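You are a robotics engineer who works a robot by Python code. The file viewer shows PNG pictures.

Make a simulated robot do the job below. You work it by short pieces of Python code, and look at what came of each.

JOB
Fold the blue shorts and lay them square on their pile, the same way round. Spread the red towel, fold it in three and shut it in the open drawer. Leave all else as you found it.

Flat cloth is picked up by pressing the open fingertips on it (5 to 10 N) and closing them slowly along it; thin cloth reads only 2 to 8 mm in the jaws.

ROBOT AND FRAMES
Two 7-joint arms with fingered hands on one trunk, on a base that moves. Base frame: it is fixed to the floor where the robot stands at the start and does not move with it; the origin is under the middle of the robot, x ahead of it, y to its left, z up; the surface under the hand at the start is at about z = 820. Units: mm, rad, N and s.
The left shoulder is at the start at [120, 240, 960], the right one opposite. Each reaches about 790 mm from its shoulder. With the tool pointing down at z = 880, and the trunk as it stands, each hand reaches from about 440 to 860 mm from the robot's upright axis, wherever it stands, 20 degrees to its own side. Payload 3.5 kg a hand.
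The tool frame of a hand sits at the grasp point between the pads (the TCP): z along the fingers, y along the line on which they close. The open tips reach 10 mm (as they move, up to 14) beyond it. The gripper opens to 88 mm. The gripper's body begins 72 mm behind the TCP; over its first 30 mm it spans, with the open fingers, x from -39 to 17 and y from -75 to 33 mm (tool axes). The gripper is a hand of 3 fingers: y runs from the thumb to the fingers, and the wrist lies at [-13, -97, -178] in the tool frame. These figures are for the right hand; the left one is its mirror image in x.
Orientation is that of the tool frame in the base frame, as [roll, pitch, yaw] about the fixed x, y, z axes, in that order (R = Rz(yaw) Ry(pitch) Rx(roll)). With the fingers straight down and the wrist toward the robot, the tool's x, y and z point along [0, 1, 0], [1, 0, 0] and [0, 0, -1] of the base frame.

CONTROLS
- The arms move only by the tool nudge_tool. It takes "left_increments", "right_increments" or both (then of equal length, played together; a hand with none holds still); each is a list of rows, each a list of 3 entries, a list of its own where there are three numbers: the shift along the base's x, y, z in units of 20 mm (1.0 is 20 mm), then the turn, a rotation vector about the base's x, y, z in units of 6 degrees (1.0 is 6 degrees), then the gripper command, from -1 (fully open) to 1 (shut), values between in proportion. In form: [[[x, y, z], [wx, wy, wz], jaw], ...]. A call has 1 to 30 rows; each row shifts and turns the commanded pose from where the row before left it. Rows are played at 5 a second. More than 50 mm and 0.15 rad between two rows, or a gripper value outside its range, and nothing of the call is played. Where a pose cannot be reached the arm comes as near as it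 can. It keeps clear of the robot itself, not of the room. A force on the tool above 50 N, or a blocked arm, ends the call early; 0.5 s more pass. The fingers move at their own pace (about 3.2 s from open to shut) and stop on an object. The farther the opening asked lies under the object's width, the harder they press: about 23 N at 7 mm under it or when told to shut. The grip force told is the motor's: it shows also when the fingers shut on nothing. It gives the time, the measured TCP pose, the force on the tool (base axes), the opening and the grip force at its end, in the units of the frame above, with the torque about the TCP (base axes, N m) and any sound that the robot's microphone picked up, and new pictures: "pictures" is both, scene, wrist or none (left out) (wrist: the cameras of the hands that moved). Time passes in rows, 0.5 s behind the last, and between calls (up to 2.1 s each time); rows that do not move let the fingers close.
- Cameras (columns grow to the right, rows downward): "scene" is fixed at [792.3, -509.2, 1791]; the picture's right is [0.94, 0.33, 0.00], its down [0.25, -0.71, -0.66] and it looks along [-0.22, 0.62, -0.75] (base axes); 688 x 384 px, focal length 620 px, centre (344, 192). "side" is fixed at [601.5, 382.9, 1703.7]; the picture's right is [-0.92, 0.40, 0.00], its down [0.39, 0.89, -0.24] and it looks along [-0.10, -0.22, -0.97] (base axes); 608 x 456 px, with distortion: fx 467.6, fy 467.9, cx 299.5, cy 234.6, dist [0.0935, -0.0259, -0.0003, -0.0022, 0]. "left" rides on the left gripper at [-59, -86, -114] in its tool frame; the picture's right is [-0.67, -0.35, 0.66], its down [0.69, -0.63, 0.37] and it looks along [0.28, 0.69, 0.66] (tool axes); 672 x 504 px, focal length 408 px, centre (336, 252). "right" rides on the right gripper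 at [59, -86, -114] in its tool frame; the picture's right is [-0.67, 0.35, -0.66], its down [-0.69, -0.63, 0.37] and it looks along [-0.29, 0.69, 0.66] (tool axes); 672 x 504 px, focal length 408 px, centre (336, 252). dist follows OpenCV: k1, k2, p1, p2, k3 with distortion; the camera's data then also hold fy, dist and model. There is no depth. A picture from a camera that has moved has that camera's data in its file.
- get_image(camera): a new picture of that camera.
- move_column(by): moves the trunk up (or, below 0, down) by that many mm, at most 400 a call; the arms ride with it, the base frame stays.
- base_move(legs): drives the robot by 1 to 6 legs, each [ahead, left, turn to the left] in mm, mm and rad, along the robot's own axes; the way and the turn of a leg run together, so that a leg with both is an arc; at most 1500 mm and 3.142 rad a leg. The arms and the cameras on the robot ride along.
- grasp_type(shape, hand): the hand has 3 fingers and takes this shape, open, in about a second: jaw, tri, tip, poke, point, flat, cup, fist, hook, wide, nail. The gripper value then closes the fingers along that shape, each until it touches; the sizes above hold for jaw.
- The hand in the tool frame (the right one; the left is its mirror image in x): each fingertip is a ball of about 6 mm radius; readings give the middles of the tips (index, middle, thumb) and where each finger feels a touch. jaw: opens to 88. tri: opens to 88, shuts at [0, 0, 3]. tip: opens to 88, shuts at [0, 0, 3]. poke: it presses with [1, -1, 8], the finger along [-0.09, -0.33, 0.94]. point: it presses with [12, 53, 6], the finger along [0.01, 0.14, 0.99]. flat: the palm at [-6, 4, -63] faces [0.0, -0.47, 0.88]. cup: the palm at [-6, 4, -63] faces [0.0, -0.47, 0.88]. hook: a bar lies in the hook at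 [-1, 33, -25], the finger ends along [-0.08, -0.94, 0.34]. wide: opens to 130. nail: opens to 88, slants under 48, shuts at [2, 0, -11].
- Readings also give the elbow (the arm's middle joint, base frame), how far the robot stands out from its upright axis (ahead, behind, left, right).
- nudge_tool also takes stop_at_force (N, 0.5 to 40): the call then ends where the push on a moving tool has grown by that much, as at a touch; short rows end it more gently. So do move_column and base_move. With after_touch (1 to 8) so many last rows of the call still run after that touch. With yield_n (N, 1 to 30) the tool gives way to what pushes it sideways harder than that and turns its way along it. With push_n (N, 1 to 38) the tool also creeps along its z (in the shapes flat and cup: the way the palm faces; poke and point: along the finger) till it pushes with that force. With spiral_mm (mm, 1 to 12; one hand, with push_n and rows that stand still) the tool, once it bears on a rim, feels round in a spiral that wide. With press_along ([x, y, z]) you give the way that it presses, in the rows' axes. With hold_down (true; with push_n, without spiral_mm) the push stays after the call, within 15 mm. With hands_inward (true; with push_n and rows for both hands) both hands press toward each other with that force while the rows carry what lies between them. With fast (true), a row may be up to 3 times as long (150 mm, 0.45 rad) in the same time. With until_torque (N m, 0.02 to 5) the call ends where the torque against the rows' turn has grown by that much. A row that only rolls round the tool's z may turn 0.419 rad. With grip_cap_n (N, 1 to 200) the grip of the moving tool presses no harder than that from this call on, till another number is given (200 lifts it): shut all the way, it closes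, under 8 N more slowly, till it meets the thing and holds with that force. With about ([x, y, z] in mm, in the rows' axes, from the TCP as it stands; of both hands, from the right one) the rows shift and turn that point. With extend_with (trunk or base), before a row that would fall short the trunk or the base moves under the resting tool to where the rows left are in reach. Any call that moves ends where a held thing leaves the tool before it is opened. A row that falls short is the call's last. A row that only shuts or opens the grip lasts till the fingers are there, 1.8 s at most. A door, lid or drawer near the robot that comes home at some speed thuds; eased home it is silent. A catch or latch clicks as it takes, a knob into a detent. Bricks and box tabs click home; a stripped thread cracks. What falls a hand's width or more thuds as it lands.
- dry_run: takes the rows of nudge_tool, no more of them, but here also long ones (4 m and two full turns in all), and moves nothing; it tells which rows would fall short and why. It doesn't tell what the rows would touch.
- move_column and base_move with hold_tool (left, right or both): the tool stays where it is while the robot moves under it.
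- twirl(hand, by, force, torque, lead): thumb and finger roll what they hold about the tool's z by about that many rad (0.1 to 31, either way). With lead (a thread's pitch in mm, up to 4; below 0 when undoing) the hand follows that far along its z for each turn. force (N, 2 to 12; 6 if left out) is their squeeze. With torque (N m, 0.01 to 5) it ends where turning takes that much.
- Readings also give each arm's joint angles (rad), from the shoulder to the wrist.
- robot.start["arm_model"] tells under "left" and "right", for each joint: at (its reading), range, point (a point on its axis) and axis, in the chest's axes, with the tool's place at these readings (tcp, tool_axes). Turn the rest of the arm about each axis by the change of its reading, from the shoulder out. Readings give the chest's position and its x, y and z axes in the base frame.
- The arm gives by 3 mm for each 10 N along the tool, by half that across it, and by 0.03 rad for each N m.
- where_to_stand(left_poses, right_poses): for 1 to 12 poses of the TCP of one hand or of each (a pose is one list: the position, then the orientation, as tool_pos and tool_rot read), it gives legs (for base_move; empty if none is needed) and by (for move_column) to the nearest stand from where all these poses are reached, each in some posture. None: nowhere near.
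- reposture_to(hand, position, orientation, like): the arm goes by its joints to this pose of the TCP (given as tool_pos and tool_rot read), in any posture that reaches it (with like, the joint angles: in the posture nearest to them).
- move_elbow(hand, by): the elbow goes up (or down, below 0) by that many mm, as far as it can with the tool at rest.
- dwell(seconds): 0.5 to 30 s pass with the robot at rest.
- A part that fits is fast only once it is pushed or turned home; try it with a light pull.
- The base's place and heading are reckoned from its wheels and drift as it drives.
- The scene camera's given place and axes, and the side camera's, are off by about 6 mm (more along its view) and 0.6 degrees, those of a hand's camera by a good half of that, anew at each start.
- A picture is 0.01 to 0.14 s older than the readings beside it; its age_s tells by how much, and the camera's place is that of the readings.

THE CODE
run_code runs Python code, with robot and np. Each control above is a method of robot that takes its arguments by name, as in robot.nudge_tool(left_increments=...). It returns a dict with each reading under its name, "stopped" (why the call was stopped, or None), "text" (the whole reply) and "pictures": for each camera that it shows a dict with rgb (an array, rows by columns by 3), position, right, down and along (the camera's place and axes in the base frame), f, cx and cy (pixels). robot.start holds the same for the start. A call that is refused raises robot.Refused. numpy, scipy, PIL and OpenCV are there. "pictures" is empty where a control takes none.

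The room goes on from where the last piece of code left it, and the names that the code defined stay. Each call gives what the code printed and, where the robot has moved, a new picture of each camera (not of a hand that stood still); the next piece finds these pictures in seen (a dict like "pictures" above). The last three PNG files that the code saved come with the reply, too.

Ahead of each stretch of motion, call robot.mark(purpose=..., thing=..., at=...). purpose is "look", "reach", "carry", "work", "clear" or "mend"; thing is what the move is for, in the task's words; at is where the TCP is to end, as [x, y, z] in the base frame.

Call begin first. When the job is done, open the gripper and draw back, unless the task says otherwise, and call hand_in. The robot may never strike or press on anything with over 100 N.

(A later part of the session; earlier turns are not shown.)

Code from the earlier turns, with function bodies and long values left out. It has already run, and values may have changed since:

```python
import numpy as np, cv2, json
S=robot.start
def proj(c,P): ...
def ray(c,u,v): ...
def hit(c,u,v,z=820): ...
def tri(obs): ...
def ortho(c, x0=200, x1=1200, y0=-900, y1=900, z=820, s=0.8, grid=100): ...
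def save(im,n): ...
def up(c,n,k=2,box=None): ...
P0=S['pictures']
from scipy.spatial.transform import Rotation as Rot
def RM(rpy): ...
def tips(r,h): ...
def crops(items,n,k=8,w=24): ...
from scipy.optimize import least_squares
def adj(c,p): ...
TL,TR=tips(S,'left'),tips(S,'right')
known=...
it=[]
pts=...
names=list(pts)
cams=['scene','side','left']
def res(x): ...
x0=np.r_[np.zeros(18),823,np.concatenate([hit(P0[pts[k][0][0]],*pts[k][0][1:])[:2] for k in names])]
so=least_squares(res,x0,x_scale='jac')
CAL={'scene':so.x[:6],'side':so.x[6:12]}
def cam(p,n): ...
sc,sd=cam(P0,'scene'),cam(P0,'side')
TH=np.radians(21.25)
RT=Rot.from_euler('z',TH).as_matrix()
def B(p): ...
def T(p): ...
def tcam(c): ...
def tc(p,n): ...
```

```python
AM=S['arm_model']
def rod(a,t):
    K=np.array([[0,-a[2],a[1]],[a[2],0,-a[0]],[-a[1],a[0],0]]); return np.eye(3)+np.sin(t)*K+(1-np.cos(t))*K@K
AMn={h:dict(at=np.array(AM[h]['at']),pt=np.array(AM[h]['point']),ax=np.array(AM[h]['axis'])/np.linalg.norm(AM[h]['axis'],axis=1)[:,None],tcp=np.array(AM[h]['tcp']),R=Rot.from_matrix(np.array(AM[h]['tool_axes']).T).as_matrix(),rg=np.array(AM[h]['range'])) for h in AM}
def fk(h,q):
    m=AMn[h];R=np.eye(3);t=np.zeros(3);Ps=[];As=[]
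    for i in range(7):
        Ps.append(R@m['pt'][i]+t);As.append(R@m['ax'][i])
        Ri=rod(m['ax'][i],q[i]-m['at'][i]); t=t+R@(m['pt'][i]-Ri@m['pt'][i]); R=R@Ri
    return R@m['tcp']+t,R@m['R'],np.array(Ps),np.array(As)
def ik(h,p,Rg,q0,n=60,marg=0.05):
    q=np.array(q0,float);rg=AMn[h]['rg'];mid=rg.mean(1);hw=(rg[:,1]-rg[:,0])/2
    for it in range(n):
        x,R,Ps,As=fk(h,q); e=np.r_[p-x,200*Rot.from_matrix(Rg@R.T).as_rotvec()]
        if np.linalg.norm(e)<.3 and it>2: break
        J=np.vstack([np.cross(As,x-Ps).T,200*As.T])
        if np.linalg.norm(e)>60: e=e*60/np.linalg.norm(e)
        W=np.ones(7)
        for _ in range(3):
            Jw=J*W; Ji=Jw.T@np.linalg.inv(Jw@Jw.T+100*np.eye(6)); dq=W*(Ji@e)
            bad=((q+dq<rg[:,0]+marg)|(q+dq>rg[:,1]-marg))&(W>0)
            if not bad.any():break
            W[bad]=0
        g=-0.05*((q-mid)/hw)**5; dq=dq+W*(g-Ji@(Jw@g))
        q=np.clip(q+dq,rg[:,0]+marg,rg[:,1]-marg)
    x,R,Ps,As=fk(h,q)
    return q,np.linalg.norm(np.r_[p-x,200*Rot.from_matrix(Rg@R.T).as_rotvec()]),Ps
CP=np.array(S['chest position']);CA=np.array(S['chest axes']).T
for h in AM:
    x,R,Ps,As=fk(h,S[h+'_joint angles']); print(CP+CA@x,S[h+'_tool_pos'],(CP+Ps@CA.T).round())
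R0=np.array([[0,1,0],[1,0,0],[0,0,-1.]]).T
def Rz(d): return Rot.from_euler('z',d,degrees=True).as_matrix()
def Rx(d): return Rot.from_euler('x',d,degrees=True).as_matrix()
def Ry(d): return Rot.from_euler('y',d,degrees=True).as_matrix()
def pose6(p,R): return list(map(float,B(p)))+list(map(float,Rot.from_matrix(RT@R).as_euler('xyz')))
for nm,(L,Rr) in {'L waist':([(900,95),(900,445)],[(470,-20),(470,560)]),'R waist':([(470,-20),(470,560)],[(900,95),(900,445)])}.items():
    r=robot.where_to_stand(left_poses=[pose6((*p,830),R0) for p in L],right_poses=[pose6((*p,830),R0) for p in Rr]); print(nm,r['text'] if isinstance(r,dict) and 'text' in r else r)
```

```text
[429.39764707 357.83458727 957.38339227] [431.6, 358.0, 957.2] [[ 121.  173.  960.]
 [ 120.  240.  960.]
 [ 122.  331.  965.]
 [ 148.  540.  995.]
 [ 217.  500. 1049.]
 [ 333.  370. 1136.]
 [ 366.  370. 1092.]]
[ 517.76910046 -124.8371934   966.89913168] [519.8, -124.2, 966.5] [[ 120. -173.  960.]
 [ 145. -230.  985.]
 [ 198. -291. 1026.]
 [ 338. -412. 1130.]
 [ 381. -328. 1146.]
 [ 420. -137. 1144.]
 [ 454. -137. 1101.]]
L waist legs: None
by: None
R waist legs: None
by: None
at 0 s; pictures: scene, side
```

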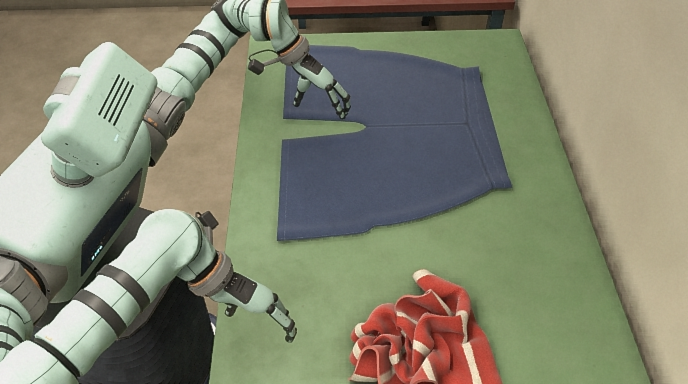

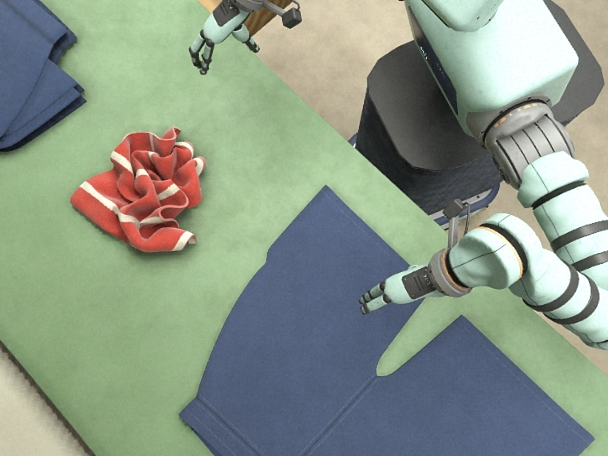

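```python
for x in [780,800,820,840,860,880,900,940]:
    r=robot.dry_run(left_increments=[[[(x-431.6)/20,(240-358)/20,(832-957)/20],[0,0,0],-1]])
    print(x,r['text'].replace('\n',' | '))
    r=robot.where_to_stand(left_poses=[[x,240,832,np.pi,0,np.pi/2]]); print('   ',r['text'].replace('\n',' | '))
```

```text
780 every row is in reach | left fingertips at the last pose, as now bent (base frame): [[828.0, 235.0, 830.0], [829.0, 249.0, 829.0], [729.0, 239.0, 832.0]]
    legs: [[150.0, 0.0, 0.0]] | by: 0.0
800 every row is in reach | left fingertips at the last pose, as now bent (base frame): [[848.0, 235.0, 830.0], [849.0, 249.0, 829.0], [749.0, 239.0, 832.0]]
    legs: [[150.0, 0.0, 0.0]] | by: 0.0
820 every row is in reach | left fingertips at the last pose, as now bent (base frame): [[868.0, 235.0, 830.0], [869.0, 249.0, 829.0], [769.0, 239.0, 832.0]]
    legs: [[150.0, 0.0, 0.0]] | by: 0.0
840 left hand would fall short: row 1 (row 1: the arm is stretched; short by 7.0 mm and 0.0 rad; the last pose is in reach with the trunk moved by -50.0 mm; with extend_with the robot looks for a place from which the rows are in reach) | left fingertips at the last pose, as now bent (base frame): [[888.0, 235.0, 830.0], [889.0, 249.0, 829.0], [789.0, 239.0, 832.0]]
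    legs: [[150.0, 0.0, 0.0]] | by: 0.0
860 left hand would fall short: row 1 (row 1: the arm is stretched; short by 29.0 mm and 0.0 rad; no clear posture reaches the last pose from here; it does with the base 100.0 mm ahead and 0.0 to the left; it does with the tool turned by [0.0, -0.524, 0.0] rad about the base axes; with extend_with the robot looks for a place from which the rows are in reach) | left fingertips at the last pose, as now bent (base frame): [[908.0, 235.0, 830.0], [909.0, 249.0, 829.0], [809.0, 239.0, 832.0]]
    legs: [[150.0, -75.0, 0.0], [0.0, 0.0, -0.262]] | by: 0.0
880 left hand would fall short: row 1 (row 1: the arm is stretched; short by 53.0 mm and 0.0 rad; no clear posture reaches the last pose from here; it does with the base 100.0 mm ahead and 0.0 to the left; with extend_with the robot looks for a place from which the rows are in reach) | left fingertips at the last pose, as now bent (base frame): [[928.0, 235.0, 830.0], [929.0, 249.0, 829.0], [829.0, 239.0, 832.0]]
    legs: [[150.0, -75.0, 0.0], [0.0, 0.0, -0.262]] | by: 0.0
900 left hand would fall short: row 1 (row 1: the arm is stretched; short by 74.0 mm and 0.0 rad; no clear posture reaches the last pose from here; it does with the base 200.0 mm ahead and 0.0 to the left; with extend_with the robot looks for a place from which the rows are in reach) | left fingertips at the last pose, as now bent (base frame): [[948.0, 235.0, 830.0], [949.0, 249.0, 829.0], [849.0, 239.0, 832.0]]
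    legs: [[300.0, -75.0, 0.0]] | by: 100.0
940 left hand would fall short: row 1 (row 1: the arm is stretched; short by 116.0 mm and 0.0 rad; no clear posture reaches the last pose from here; it does with the base 200.0 mm ahead and 0.0 to the left; with extend_with the robot looks for a place from which the rows are in reach) | left fingertips at the last pose, as now bent (base frame): [[988.0, 235.0, 830.0], [989.0, 249.0, 829.0], [889.0, 239.0, 832.0]]
    legs: [[300.0, -75.0, 0.0]] | by: 100.0
at 0 s; pictures: scene, side
```

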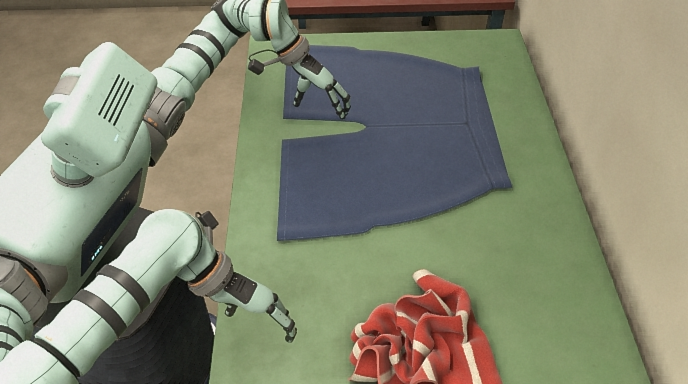

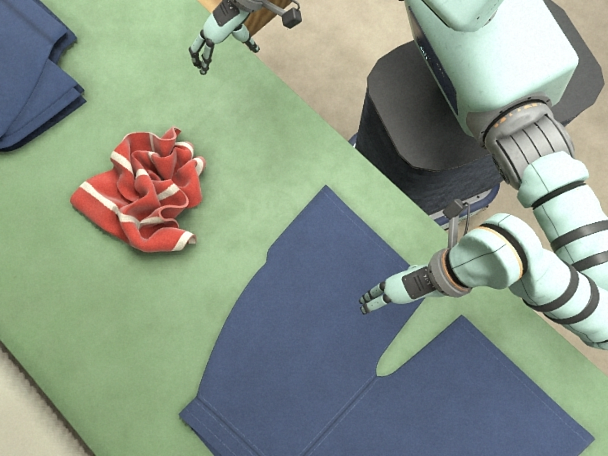

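```python
up(P0['side'],'a.png',5,(330,0,608,250)); up(P0['scene'],'b.png',6,(0,180,240,384))
for z in [100,200,300]:
    print(z,[hit(sd,u,v,z).round()[:2].tolist() for u,v in [(499,188),(487,205),(440,224),(350,141),(357,134)]])
for z in [700,730,760]:
    print(z,[hit(sd,u,v,z).round()[:2].tolist() for u,v in [(367,78),(378,58),(412,42),(398,152),(415,166),(450,170),(604,84),(600,68),(566,15)]])
print([hit(sc,u,v,730).round()[:2].tolist() for u,v in [(141,207),(155,211),(140,312),(120,338)]])
```

```text
100 [[-268.0, 145.0], [-200.0, 184.0], [-19.0, 181.0], [140.0, -231.0], [105.0, -246.0]]
200 [[-214.0, 160.0], [-151.0, 196.0], [20.0, 194.0], [168.0, -193.0], [135.0, -207.0]]
300 [[-160.0, 174.0], [-101.0, 209.0], [58.0, 206.0], [197.0, -155.0], [166.0, -168.0]]
700 [[208.0, -131.0], [162.0, -168.0], [70.0, -173.0], [222.0, 67.0], [202.0, 113.0], [134.0, 153.0], [-277.0, 106.0], [-290.0, 67.0], [-290.0, -87.0]]
730 [[220.0, -116.0], [175.0, -152.0], [86.0, -157.0], [233.0, 77.0], [213.0, 121.0], [148.0, 160.0], [-251.0, 114.0], [-263.0, 76.0], [-263.0, -73.0]]
760 [[232.0, -100.0], [188.0, -135.0], [102.0, -140.0], [244.0, 86.0], [225.0, 129.0], [162.0, 167.0], [-225.0, 123.0], [-237.0, 86.0], [-236.0, -59.0]]
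[[73.0, 162.0], [109.0, 162.0], [213.0, -69.0], [207.0, -130.0]]
at 0 s; pictures: a.png, b.png
```

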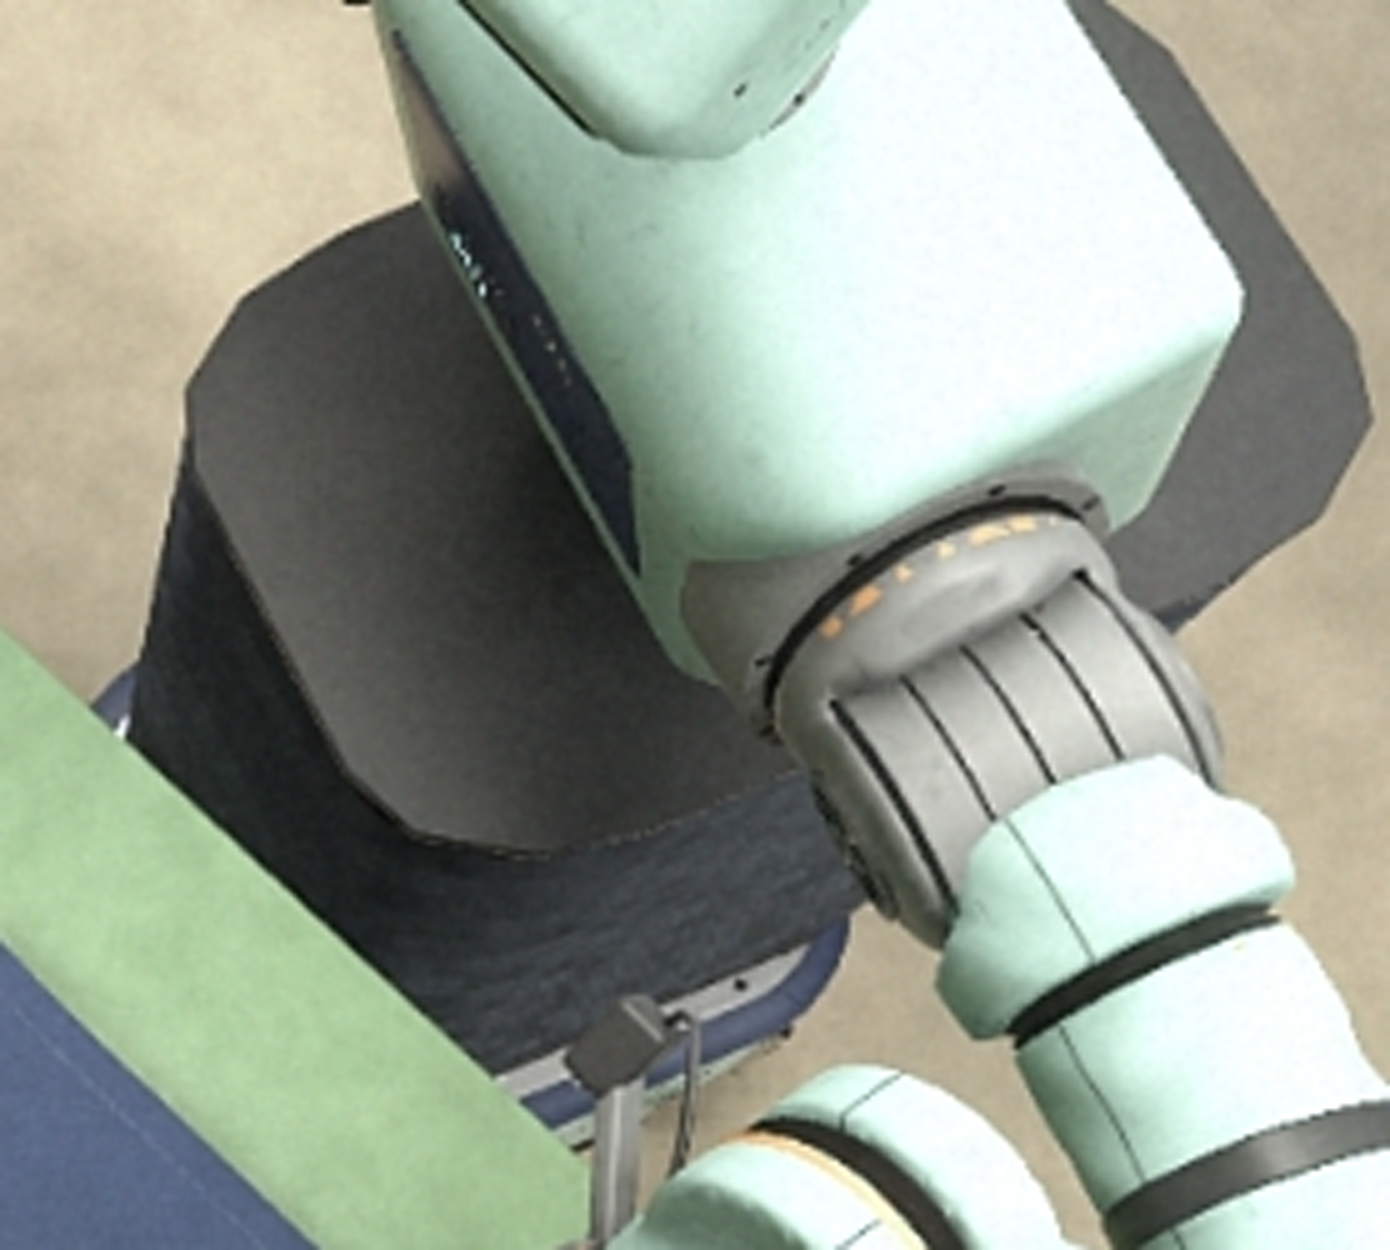

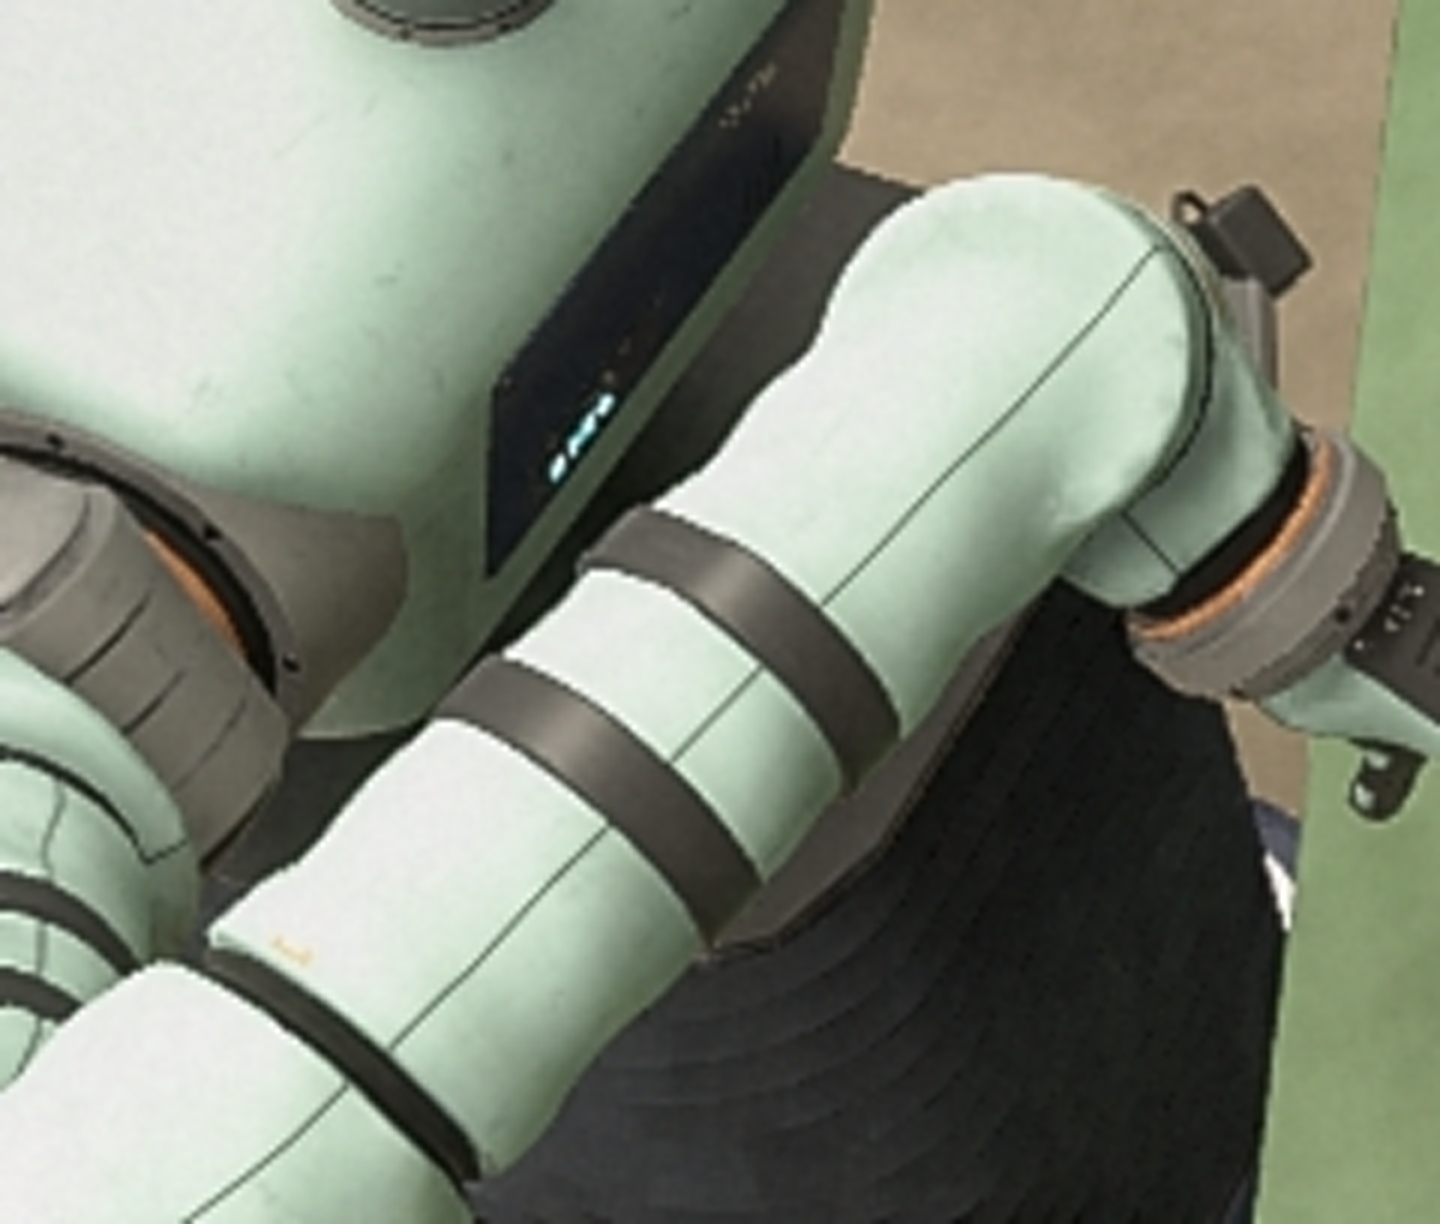

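```python
last=dict(S)
HS=('left','right')
def cur(h):  # pose in table frame
    return T(last[h+'_tool_pos']), RT.T@RM(last[h+'_tool_rot'])
def stand():
    x,y,a=last['robot x, y, heading']; p=T([x,y,0]); return np.array([p[0],p[1],np.degrees(a-TH)])
def ori(yaw,tilt=0,side=0):
    # yaw in table frame; tilt>0: fingers point outward (forward); side>0: fingers point to the hand's left
    return Rz(yaw)@Ry(-tilt)@Rx(side)@R0
def G(mm): return float(np.clip(1-mm/44.,-1,1))
def mkrows(p,R,way):
    rows=[]
    for (p2,R2,g) in way:
        p2=np.asarray(p2,float)
        rows.append([(B(p2-p)/20).tolist(),(B(Rot.from_matrix(R2@R.T).as_rotvec())/np.radians(6)).tolist(),float(g)]); p,R=p2,R2
    return rows
def as_if(st,way,now=None):
    now=stand() if now is None else now; D=Rz(now[2]-st[2])
    return [(D@(np.asarray(p,float)-[st[0],st[1],0])+[now[0],now[1],0],D@R,g) for p,R,g in way]
def dry(L=None,R=None,st=None):
    kw={}
    for h,w in (('left',L),('right',R)):
        if w is not None: kw[h+'_increments']=mkrows(*cur(h),as_if(st,w) if st is not None else w)
    t=robot.dry_run(**kw)['text']
    return ' | '.join(l[:260] for l in t.split('\n') if 'fingertips at the last' not in l)
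print(stand(),cur('left')[0],cur('right')[0])
for st in [(70,250,-35),(70,300,-35),(70,300,-40),(70,250,-45)]:
  for yl,yr in [(-45,30),(-45,50),(-60,60)]:
    L=[((895,97,900),ori(yl),0),((895,97,830),ori(yl),0),((895,125,890),ori(yl),0)]
    Rr=[((475,-17,900),ori(yr),0),((475,-17,830),ori(yr),0),((475,110,950),ori(yr),0)]
    print(st,yl,yr,dry(L,Rr,st))
```

```text
[ -3.69693615  -1.7811971  -21.25      ] [532.00741409 177.23055988 957.2       ] [ 439.4428861  -304.15066966  966.5       ]
(70, 250, -35) -45 30 every row is in reach
(70, 250, -35) -45 50 right hand would fall short: row 1, 2, 3 (row 1: joint 7 at its end (1 is at the shoulder); short by 45.0 mm and 0.436 rad; another posture of the arm reaches the last pose; with extend_with the robot looks for a place from which the rows are in reach)
(70, 250, -35) -60 60 right hand would fall short: row 1, 2, 3 (row 1: joint 7 at its end (1 is at the shoulder); short by 61.0 mm and 0.646 rad; another posture of the arm reaches the last pose; with extend_with the robot looks for a place from which the rows are in reach)
(70, 300, -35) -45 30 right hand would fall short: row 1, 2 (row 1: joint 7 at its end (1 is at the shoulder); short by 12.0 mm and 0.122 rad; another posture of the arm reaches the last pose; with extend_with the robot looks for a place from which the rows are in reach)
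(70, 300, -35) -45 50 right hand would fall short: row 1, 2, 3 (row 1: joint 7 at its end (1 is at the shoulder); short by 42.0 mm and 0.559 rad; another posture of the arm reaches the last pose; with extend_with the robot looks for a place from which the rows are in reach)
(70, 300, -35) -60 60 right hand would fall short: row 1, 2, 3 (row 1: joint 7 at its end (1 is at the shoulder); short by 52.0 mm and 0.75 rad; another posture of the arm reaches the last pose; with extend_with the robot looks for a place from which the rows are in reach)
(70, 300, -40) -45 30 right hand would fall short: row 1, 2 (row 1: joint 7 at its end (1 is at the shoulder); short by 22.0 mm and 0.175 rad; another posture of the arm reaches the last pose; with extend_with the robot looks for a place from which the rows are in reach)
(70, 300, -40) -45 50 right hand would fall short: row 1, 2, 3 (row 1: joint 7 at its end (1 is at the shoulder); short by 57.0 mm and 0.593 rad; another posture of the arm reaches the last pose; with extend_with the robot looks for a place from which the rows are in reach)
(70, 300, -40) -60 60 right hand would fall short: row 1, 2, 3 (row 1: joint 7 at its end (1 is at the shoulder); short by 70.0 mm and 0.803 rad; another posture of the arm reaches the last pose; with extend_with the robot looks for a place from which the rows are in reach)
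(70, 250, -45) -45 30 right hand would fall short: row 1 (row 1: joint 7 at its end (1 is at the shoulder); short by 11.0 mm and 0.07 rad; another posture of the arm reaches the last pose; with extend_with the robot looks for a place from which the rows are in reach)
(70, 250, -45) -45 50 right hand would fall short: row 1, 2, 3 (row 1: joint 7 at its end (1 is at the shoulder); short by 73.0 mm and 0.524 rad; another posture of the arm reaches the last pose; with extend_with the robot looks for a place from which the rows are in reach)
(70, 250, -45) -60 60 right hand would fall short: row 1, 2, 3 (row 1: joint 7 at its end (1 is at the shoulder); short by 94.0 mm and 0.733 rad; another posture of the arm reaches the last pose; with extend_with the robot looks for a place from which the rows are in reach)
at 0 s; pictures: scene, side
```

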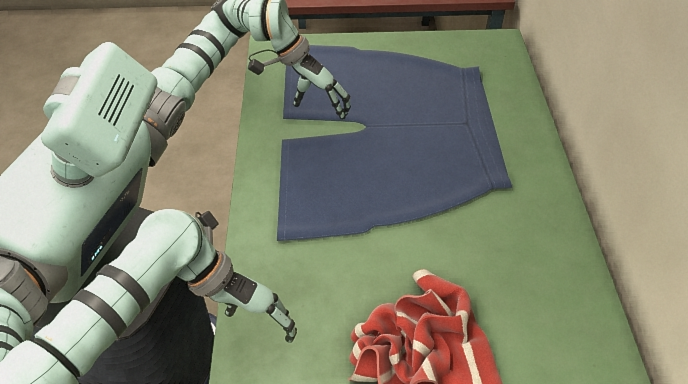

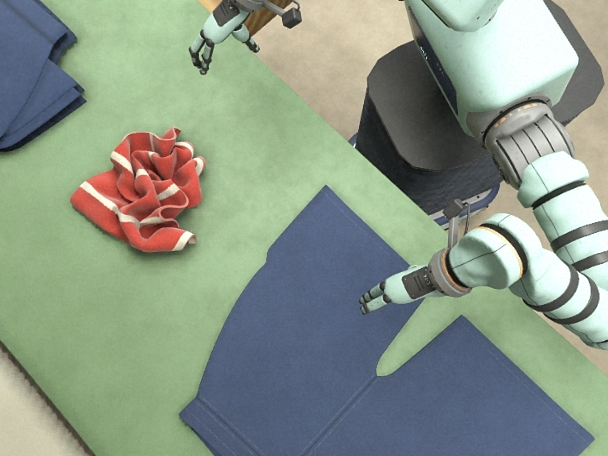

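```python
def dry2(segs):
    L=[];Rr=[]
    for st,l,r in segs: L+=as_if(st,l);Rr+=as_if(st,r)
    return dry(L,Rr)
for h,u0,s0,s1 in [(-35,70,280,580),(-30,70,260,560),(-25,70,230,530),(-35,70,260,620)]:
  for yl,yr,yr2 in [(-45,25,45),(-60,25,60)]:
    d=s1-s0; a=(u0,s0,h); b=(u0,s1,h)
    w0=97+ (340-d)/2
    segs=[(a,[((895,97,900),ori(yl),0),((895,97,830),ori(yl),0),((895,w0,890),ori(yl),0)],[((475,-17,900),ori(yr),0),((475,-17,830),ori(yr),0),((475,267-d/2,950),ori(yr),0)]),
          (b,[((895,420,870),ori(yl),0),((895,440,840),ori(yl),0)],[((475,500,900),ori((yr+yr2)/2),0),((475,553,840),ori(yr2),0)])]
    print(a,b,yl,yr,yr2,dry2(segs))
```

```text
(70, 280, -35) (70, 580, -35) -45 25 45 every row is in reach
(70, 280, -35) (70, 580, -35) -60 25 60 every row is in reach
(70, 260, -30) (70, 560, -30) -45 25 45 every row is in reach
(70, 260, -30) (70, 560, -30) -60 25 60 every row is in reach
(70, 230, -25) (70, 530, -25) -45 25 45 every row is in reach
(70, 230, -25) (70, 530, -25) -60 25 60 every row is in reach
(70, 260, -35) (70, 620, -35) -45 25 45 every row is in reach
(70, 260, -35) (70, 620, -35) -60 25 60 right hand would fall short: row 5 (row 5: joint 7 at its end (1 is at the shoulder); short by 16.0 mm and 0.07 rad; another posture of the arm reaches the last pose; with extend_with the robot looks for a place from which the rows are in reach)
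at 0 s; pictures: scene, side
```

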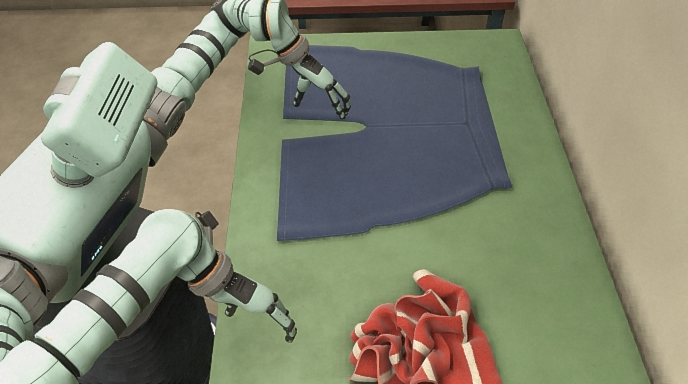

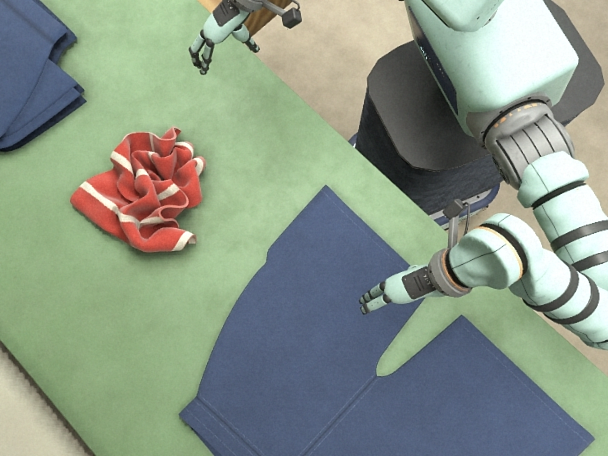

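```python
from scipy.spatial.transform import Slerp
from scipy.interpolate import PchipInterpolator
LOG=[]
def upd(r,show=True):
    global last
    last={**last,**{k:v for k,v in r.items() if k not in('pictures',)}}; LOG.append({k:v for k,v in r.items() if k!='pictures'})
    if show: rep(r)
    return r
def ypt(R):
    M=R@R0.T; a=Rot.from_matrix(M).as_euler('ZYX',degrees=True); return np.round([a[0],-a[1],a[2]],1)
def rep(r=None):
    r=r or last
    print('t',last['t'],'stopped:',r.get('stopped'),'stand',stand().round(1),'chest',last['chest position'])
    for h in HS:
        p,R=cur(h); print(' ',h,p.round(1),ypt(R),'F',T(last[h+'_ft_force']).round(1),'gap',last[h+'_finger_gap'],'grip',last[h+'_grasp_force'],'q',np.round(last[h+'_joint angles'],2).tolist())
    std=set(S.keys())
    for l in r.get('text','').split('\n'):
        if l.split(':')[0] not in std and l.strip(): print('  >',l[:300])
def mark(purpose,thing,p): robot.mark(purpose=purpose,thing=thing,at=[float(x) for x in B(p)])
def leg_to(st,frm=None):
    s=stand() if frm is None else np.array(frm,float); th=np.radians(st[2]-s[2])
    d=Rz(-s[2]-np.degrees(th)/2)@np.array([st[0]-s[0],st[1]-s[1],0.])
    if abs(th)>1e-6: d=d*(th/2)/np.sin(th/2)
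    return [float(d[0]),float(d[1]),float(th)]
def drive(*sts,**kw):
    legs=[];f=None
    for st in sts: legs.append(leg_to(st,f)); f=st
    return upd(robot.base_move(legs=legs,**kw))
GC={'left':-1.,'right':-1.}
def plan(L=None,R=None,step=35,rstep=0.12,ease=True,start=None):
    # waypoints (p,R,g) per hand, equal counts; a smooth common time law
    W={h:w for h,w in (('left',L),('right',R)) if w is not None}
    K={}
    for h,w in W.items():
        p0,r0=cur(h) if start is None else start[h]
        K[h]=([p0]+[np.asarray(a[0],float) for a in w],[r0]+[a[1] for a in w],[GC[h]]+[a[2] for a in w])
    n=len(next(iter(W.values())))
    seg=[max(max(np.linalg.norm(k[0][i+1]-k[0][i])/step,Rot.from_matrix(k[1][i+1]@k[1][i].T).magnitude()/rstep,1e-3) for k in K.values()) for i in range(n)]
    s=np.r_[0,np.cumsum(seg)]
    N=max(1,int(np.ceil(s[-1]))+(2 if ease else 0))
    while True:
        w=np.ones(N)
        if ease and N>=3: w[0]=w[-1]=.4
        if ease and N>=6: w[1]=w[-2]=.8
        tt=np.minimum(np.cumsum(w)/w.sum()*s[-1],s[-1]); out={};ok=True
        for h,k in K.items():
            P=PchipInterpolator(s,np.array(k[0]))(tt) if n>1 else k[0][0]+np.outer(tt/s[-1],k[0][1]-k[0][0])
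            Rs=Slerp(s,Rot.from_matrix(k[1]))(tt).as_matrix(); g=np.interp(tt,s,k[2])
            out[h]=mkrows(k[0][0],k[1][0],list(zip(P,Rs,g)))
            ok&=all(np.linalg.norm(r[0])*20<49 and np.linalg.norm(r[1])*np.radians(6)<.147 for r in out[h])
        if ok: return out
        N+=1
def check(rows):
    N=len(next(iter(rows.values())))
    if N>30:  # merge rows for the dry run
        m=int(np.ceil(N/30)); new={}
        for h,rs in rows.items():
            new[h]=[]
            for i in range(0,N,m):
                Q=Rot.identity()
                for r in rs[i:i+m]: Q=Rot.from_rotvec(np.array(r[1])*np.radians(6))*Q
                new[h].append([np.sum([r[0] for r in rs[i:i+m]],0).tolist(),(Q.as_rotvec()/np.radians(6)).tolist(),rs[i:i+m][-1][2]])
        rows=new
    t=robot.dry_run(**{h+'_increments':r for h,r in rows.items()})['text']
    return 'every row is in reach' in t,' | '.join(l[:400] for l in t.split('\n') if 'fingertips at the last' not in l)
def play(rows,show=True,**kw):
    N=len(next(iter(rows.values())))
    for i in range(0,N,30):
        r=robot.nudge_tool(**{h+'_increments':x[i:i+30] for h,x in rows.items()},**kw)
        for h,x in rows.items(): GC[h]=x[i:i+30][-1][2]
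        upd(r,show and (i+30>=N or bool(r['stopped'])))
        if r['stopped']: break
    return r
def go(L=None,R=None,step=35,rstep=.12,ease=True,force=False,show=True,**kw):
    rows=plan(L,R,step,rstep,ease); ok,t=check(rows)
    if not ok:
        print('DRY:',t)
        if not force: raise RuntimeError('short')
    return play(rows,show,**kw)
def snap(*ns): return {n:robot.get_image(camera=n)['pictures'][n] for n in ns}
mark('reach','blue shorts',(895,97,870))
r=drive((55,230,-30))
```

```text
t 2.1 stopped: None stand [ 58.  231.7 -30.8] chest [56.6, 225.1, 975.0]
  left [614.2 321.6 957.1] [-30.3  -0.3  -0.1] F [-1.8 -0.9 -1.3] gap 87.7 grip 0.0 q [-0.02, 1.63, 1.08, 2.25, 2.23, -1.92, 1.35]
  right [ 445.1 -138.6  966.8] [-30.7  -0.1  -0. ] F [ 1.3 -0.6 -1.7] gap 87.7 grip 0.0 q [2.41, 1.28, -1.46, 2.14, -2.17, 1.74, -2.26]
at 2 s; pictures: scene, right, left, side
```

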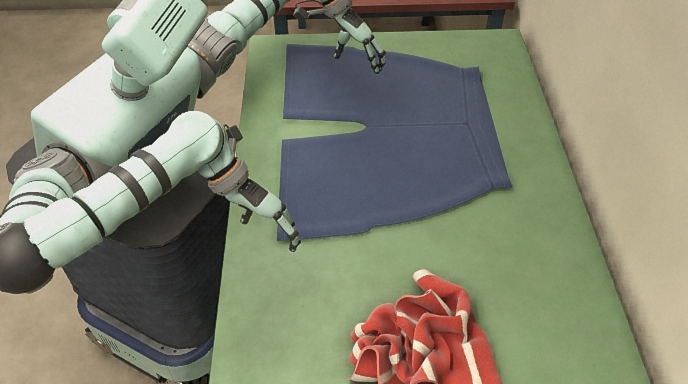

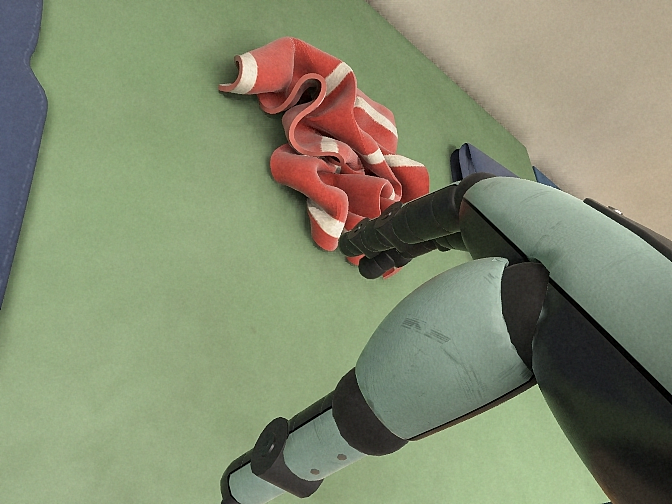

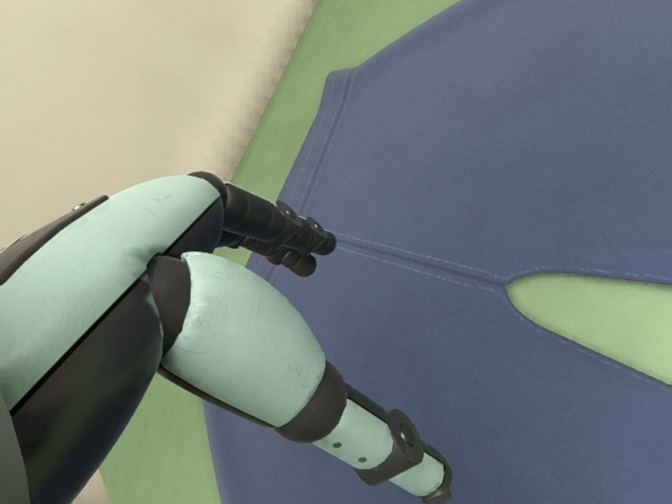

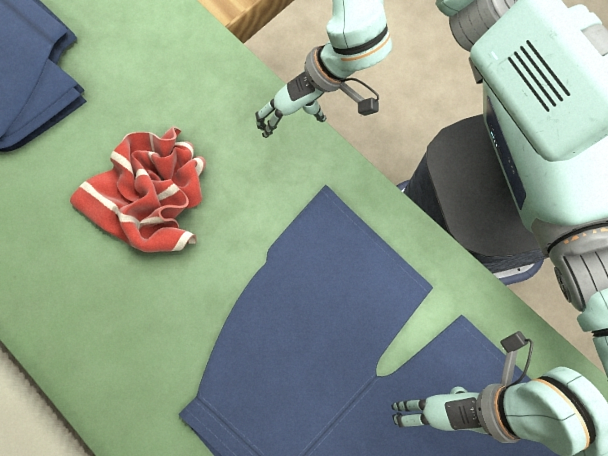

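```python
P1=dict(seen); L1=dict(last)
def tipcrops(P,n='a.png',hands=HS):
    it=[]
    for cn in ['scene','side']:
        c=cam(P,cn)
        for h in hands:
            uv,_=proj(c,tips(last,h)); it.append((c,*uv[0],uv)); it.append((c,*uv[2],uv))
    crops(it,n)
tipcrops(P1)
up(P1['side'],'b.png',8,(180,0,320,70))
print(hit(tc(P1,'left'),328,72,826).round(),hit(tc(P1,'left'),505,286,826).round(),hit(tc(P1,'right'),30,60,824).round())
```

```text
[930.  66. 826.] [627. 265. 826.] [637. -20. 824.]
at 2 s; pictures: a.png, b.png
```

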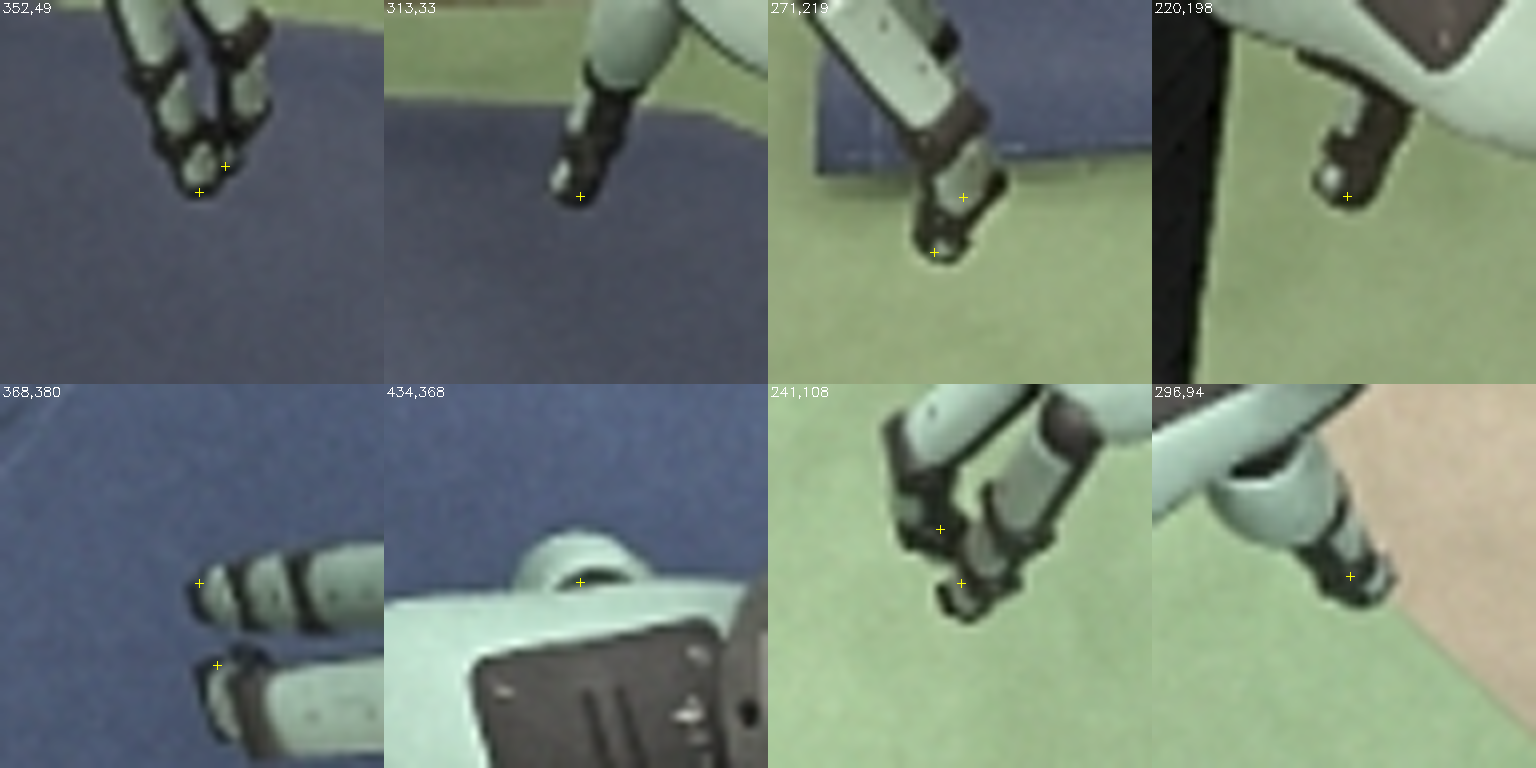

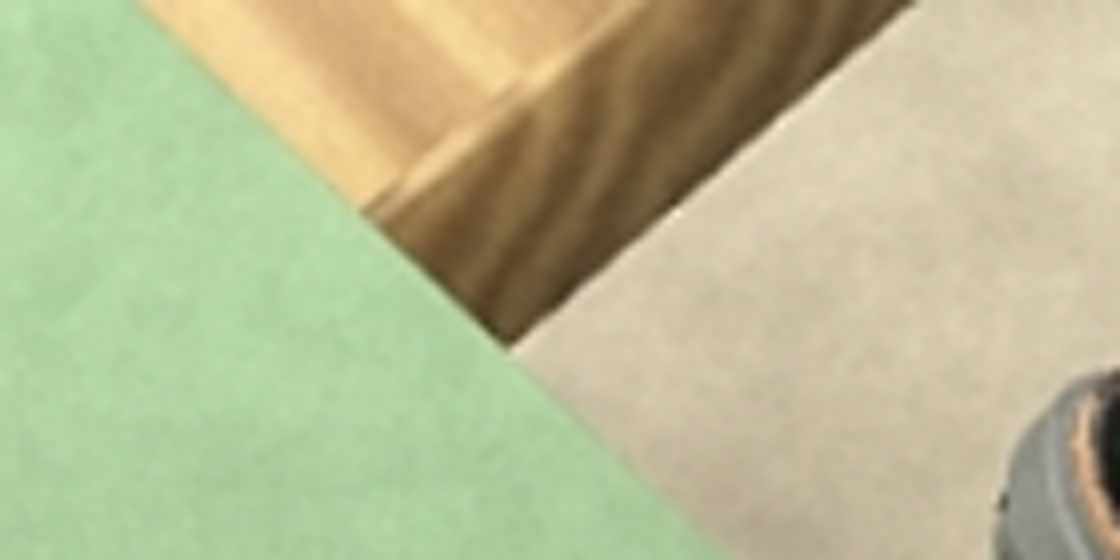

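```python
mark('reach','blue shorts',(893,100,835))
g=G(50)
r=go(L=[((860,130,900),ori(-46),g),((893,100,848),ori(-50),g)],R=[((470,-35,900),ori(24),g),((476,-19,848),ori(32),g)])
print(last['left_fingertips'],last['right_fingertips'])
```

```text
DRY: left hand would fall short: row 10, 11, 12, 13, 14 (row 10: joint 2 at its end (1 is at the shoulder); short by 3.0 mm and 0.0 rad; another posture of the arm reaches the last pose; with extend_with the robot looks for a place from which the rows are in reach)
Traceback (most recent call last):
  File "code14", line 4, in <module>
    r=go(L=[((860,130,900),ori(-46),g),((893,100,848),ori(-50),g)],R=[((470,-35,900),ori(24),g),((476,-19,848),ori(32),g)])
  File "code12", line 79, in go
    if not force: raise RuntimeError('short')
                  ^^^^^^^^^^^^^^^^^^^^^^^^^^^
RuntimeError: short
at 2 s; pictures: scene, side
```

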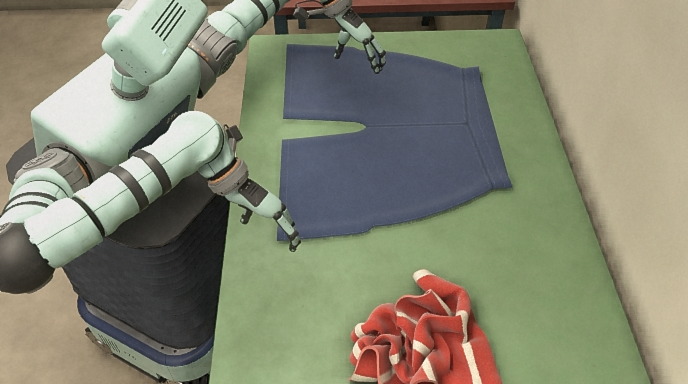

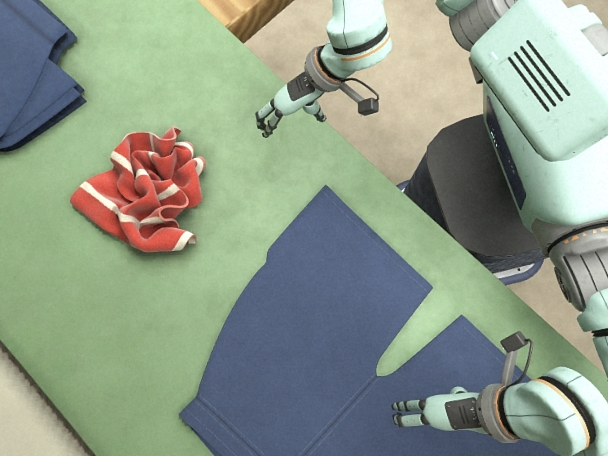

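```python
Rw=[((470,-35,900),ori(24),g),((476,-19,848),ori(32),g)]
for mid,yaw in [((860,130,900),-46),((760,200,880),-40),((700,260,880),-35),((750,250,900),-30),((700,200,900),-45),((680,180,940),-45),((750,210,957),-40),((720,300,957),-30)]:
    for step in (25,35,48):
        rows=plan(L=[(mid,ori(yaw),g),((893,100,848),ori(-50),g)],R=Rw,step=step); print(mid,step,len(rows['left']),check(rows)[1][:130])
```

```text
(860, 130, 900) 25 18 left hand would fall short: row 13, 14, 15, 16, 17, 18 (row 13: joint 2 at its end (1 is at the shoulder); short by 4.0 mm and 0.0
(860, 130, 900) 35 14 left hand would fall short: row 10, 11, 12, 13, 14 (row 10: joint 2 at its end (1 is at the shoulder); short by 3.0 mm and 0.0 rad
(860, 130, 900) 48 12 left hand would fall short: row 9, 10, 11, 12 (row 9: joint 2 at its end (1 is at the shoulder); short by 8.0 mm and 0.0 rad; anot
(760, 200, 880) 25 17 left hand would fall short: row 14, 15, 16, 17 (row 14: joint 2 at its end (1 is at the shoulder); short by 18.0 mm and 0.017 rad;
(760, 200, 880) 35 15 left hand would fall short: row 13, 14, 15 (row 13: joint 1, 2 at its end (1 is at the shoulder); short by 25.0 mm and 0.017 rad; 
(760, 200, 880) 48 14 left hand would fall short: row 12, 13, 14 (row 12: joint 1, 2 at its end (1 is at the shoulder); short by 9.0 mm and 0.017 rad; a
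(700, 260, 880) 25 21 every row is in reach
(700, 260, 880) 35 18 every row is in reach
(700, 260, 880) 48 18 every row is in reach
(750, 250, 900) 25 19 left hand would fall short: row 16, 17, 18, 19 (row 16: joint 2 at its end (1 is at the shoulder); short by 14.0 mm and 0.017 rad;
(750, 250, 900) 35 17 left hand would fall short: row 15, 16, 17 (row 15: joint 1, 2 at its end (1 is at the shoulder); short by 25.0 mm and 0.035 rad; 
(750, 250, 900) 48 16 left hand would fall short: row 14, 15, 16 (row 14: joint 1, 2 at its end (1 is at the shoulder); short by 11.0 mm and 0.017 rad; 
(700, 200, 900) 25 19 left hand would fall short: row 16, 17, 18, 19 (row 16: joint 1, 2 at its end (1 is at the shoulder); short by 16.0 mm and 0.0 rad
(700, 200, 900) 35 17 left hand would fall short: row 15, 16, 17 (row 15: joint 1, 2 at its end (1 is at the shoulder); short by 28.0 mm and 0.017 rad; 
(700, 200, 900) 48 16 left hand would fall short: row 14, 15, 16 (row 14: joint 2 at its end (1 is at the shoulder); short by 13.0 mm and 0.0 rad; anoth
(680, 180, 940) 25 20 left hand would fall short: row 17, 18, 19, 20 (row 17: joint 2 at its end (1 is at the shoulder); short by 26.0 mm and 0.017 rad;
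(680, 180, 940) 35 17 left hand would fall short: row 15, 16, 17 (row 15: joint 2 at its end (1 is at the shoulder); short by 36.0 mm and 0.017 rad; ano
(680, 180, 940) 48 18 left hand would fall short: row 16, 17, 18 (row 16: joint 2 at its end (1 is at the shoulder); short by 28.0 mm and 0.0 rad; anoth
(750, 210, 957) 25 19 left hand would fall short: row 15, 16, 17, 18, 19 (row 15: joint 2 at its end (1 is at the shoulder); short by 9.0 mm and 0.0 rad
(750, 210, 957) 35 16 left hand would fall short: row 14, 15, 16 (row 14: joint 2 at its end (1 is at the shoulder); short by 40.0 mm and 0.035 rad; ano
(750, 210, 957) 48 16 left hand would fall short: row 14, 15, 16 (row 14: joint 2 at its end (1 is at the shoulder); short by 28.0 mm and 0.017 rad; ano
(720, 300, 957) 25 22 every row is in reach
(720, 300, 957) 35 19 every row is in reach
(720, 300, 957) 48 20 every row is in reach
at 2 s; pictures: scene, side
```

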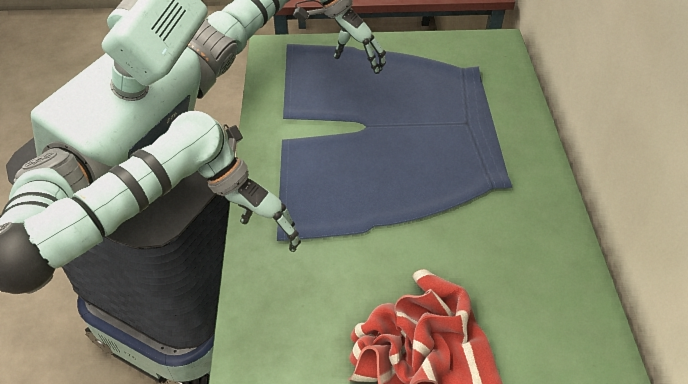

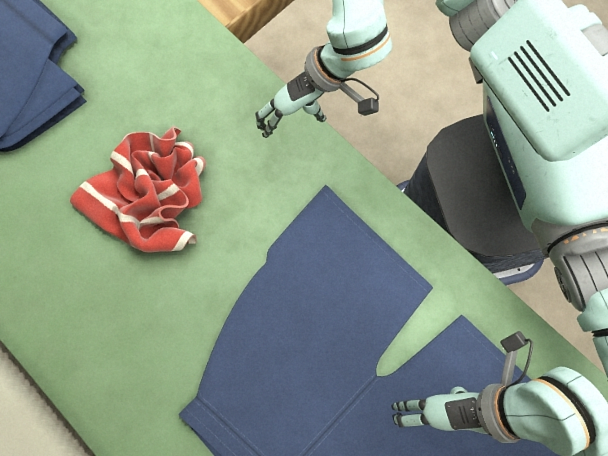

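```python
Rw=[((455,-90,945),ori(-5),-.6),((474,-25,890),ori(28),g),((476,-19,848),ori(32),g)]
for mid in [(720,285,925),(720,300,930),(715,305,920),(730,320,920)]:
    Lw=[(mid,ori(-30),-.6),((875,120,885),ori(-48),g),((893,100,848),ori(-50),g)]
    ok,t=check(plan(Lw,Rw)); print(mid,t[:150])
    if ok: break
if ok:
    r=go(Lw,Rw); print(last['left_fingertips'],last['right_fingertips'])
```

```text
(720, 285, 925) left hand would fall short: row 11, 12, 13, 14 (row 11: joint 2 at its end (1 is at the shoulder); short by 25.0 mm and 0.035 rad; another posture of 
(720, 300, 930) left hand would fall short: row 11, 12, 13, 14 (row 11: joint 2 at its end (1 is at the shoulder); short by 22.0 mm and 0.035 rad; another posture of 
(715, 305, 920) left hand would fall short: row 12, 13, 14, 15 (row 12: joint 2 at its end (1 is at the shoulder); short by 26.0 mm and 0.035 rad; another posture of 
(730, 320, 920) left hand would fall short: row 12, 13, 14, 15 (row 12: joint 2 at its end (1 is at the shoulder); short by 27.0 mm and 0.035 rad; another posture of
at 2 s; pictures: scene, side
```

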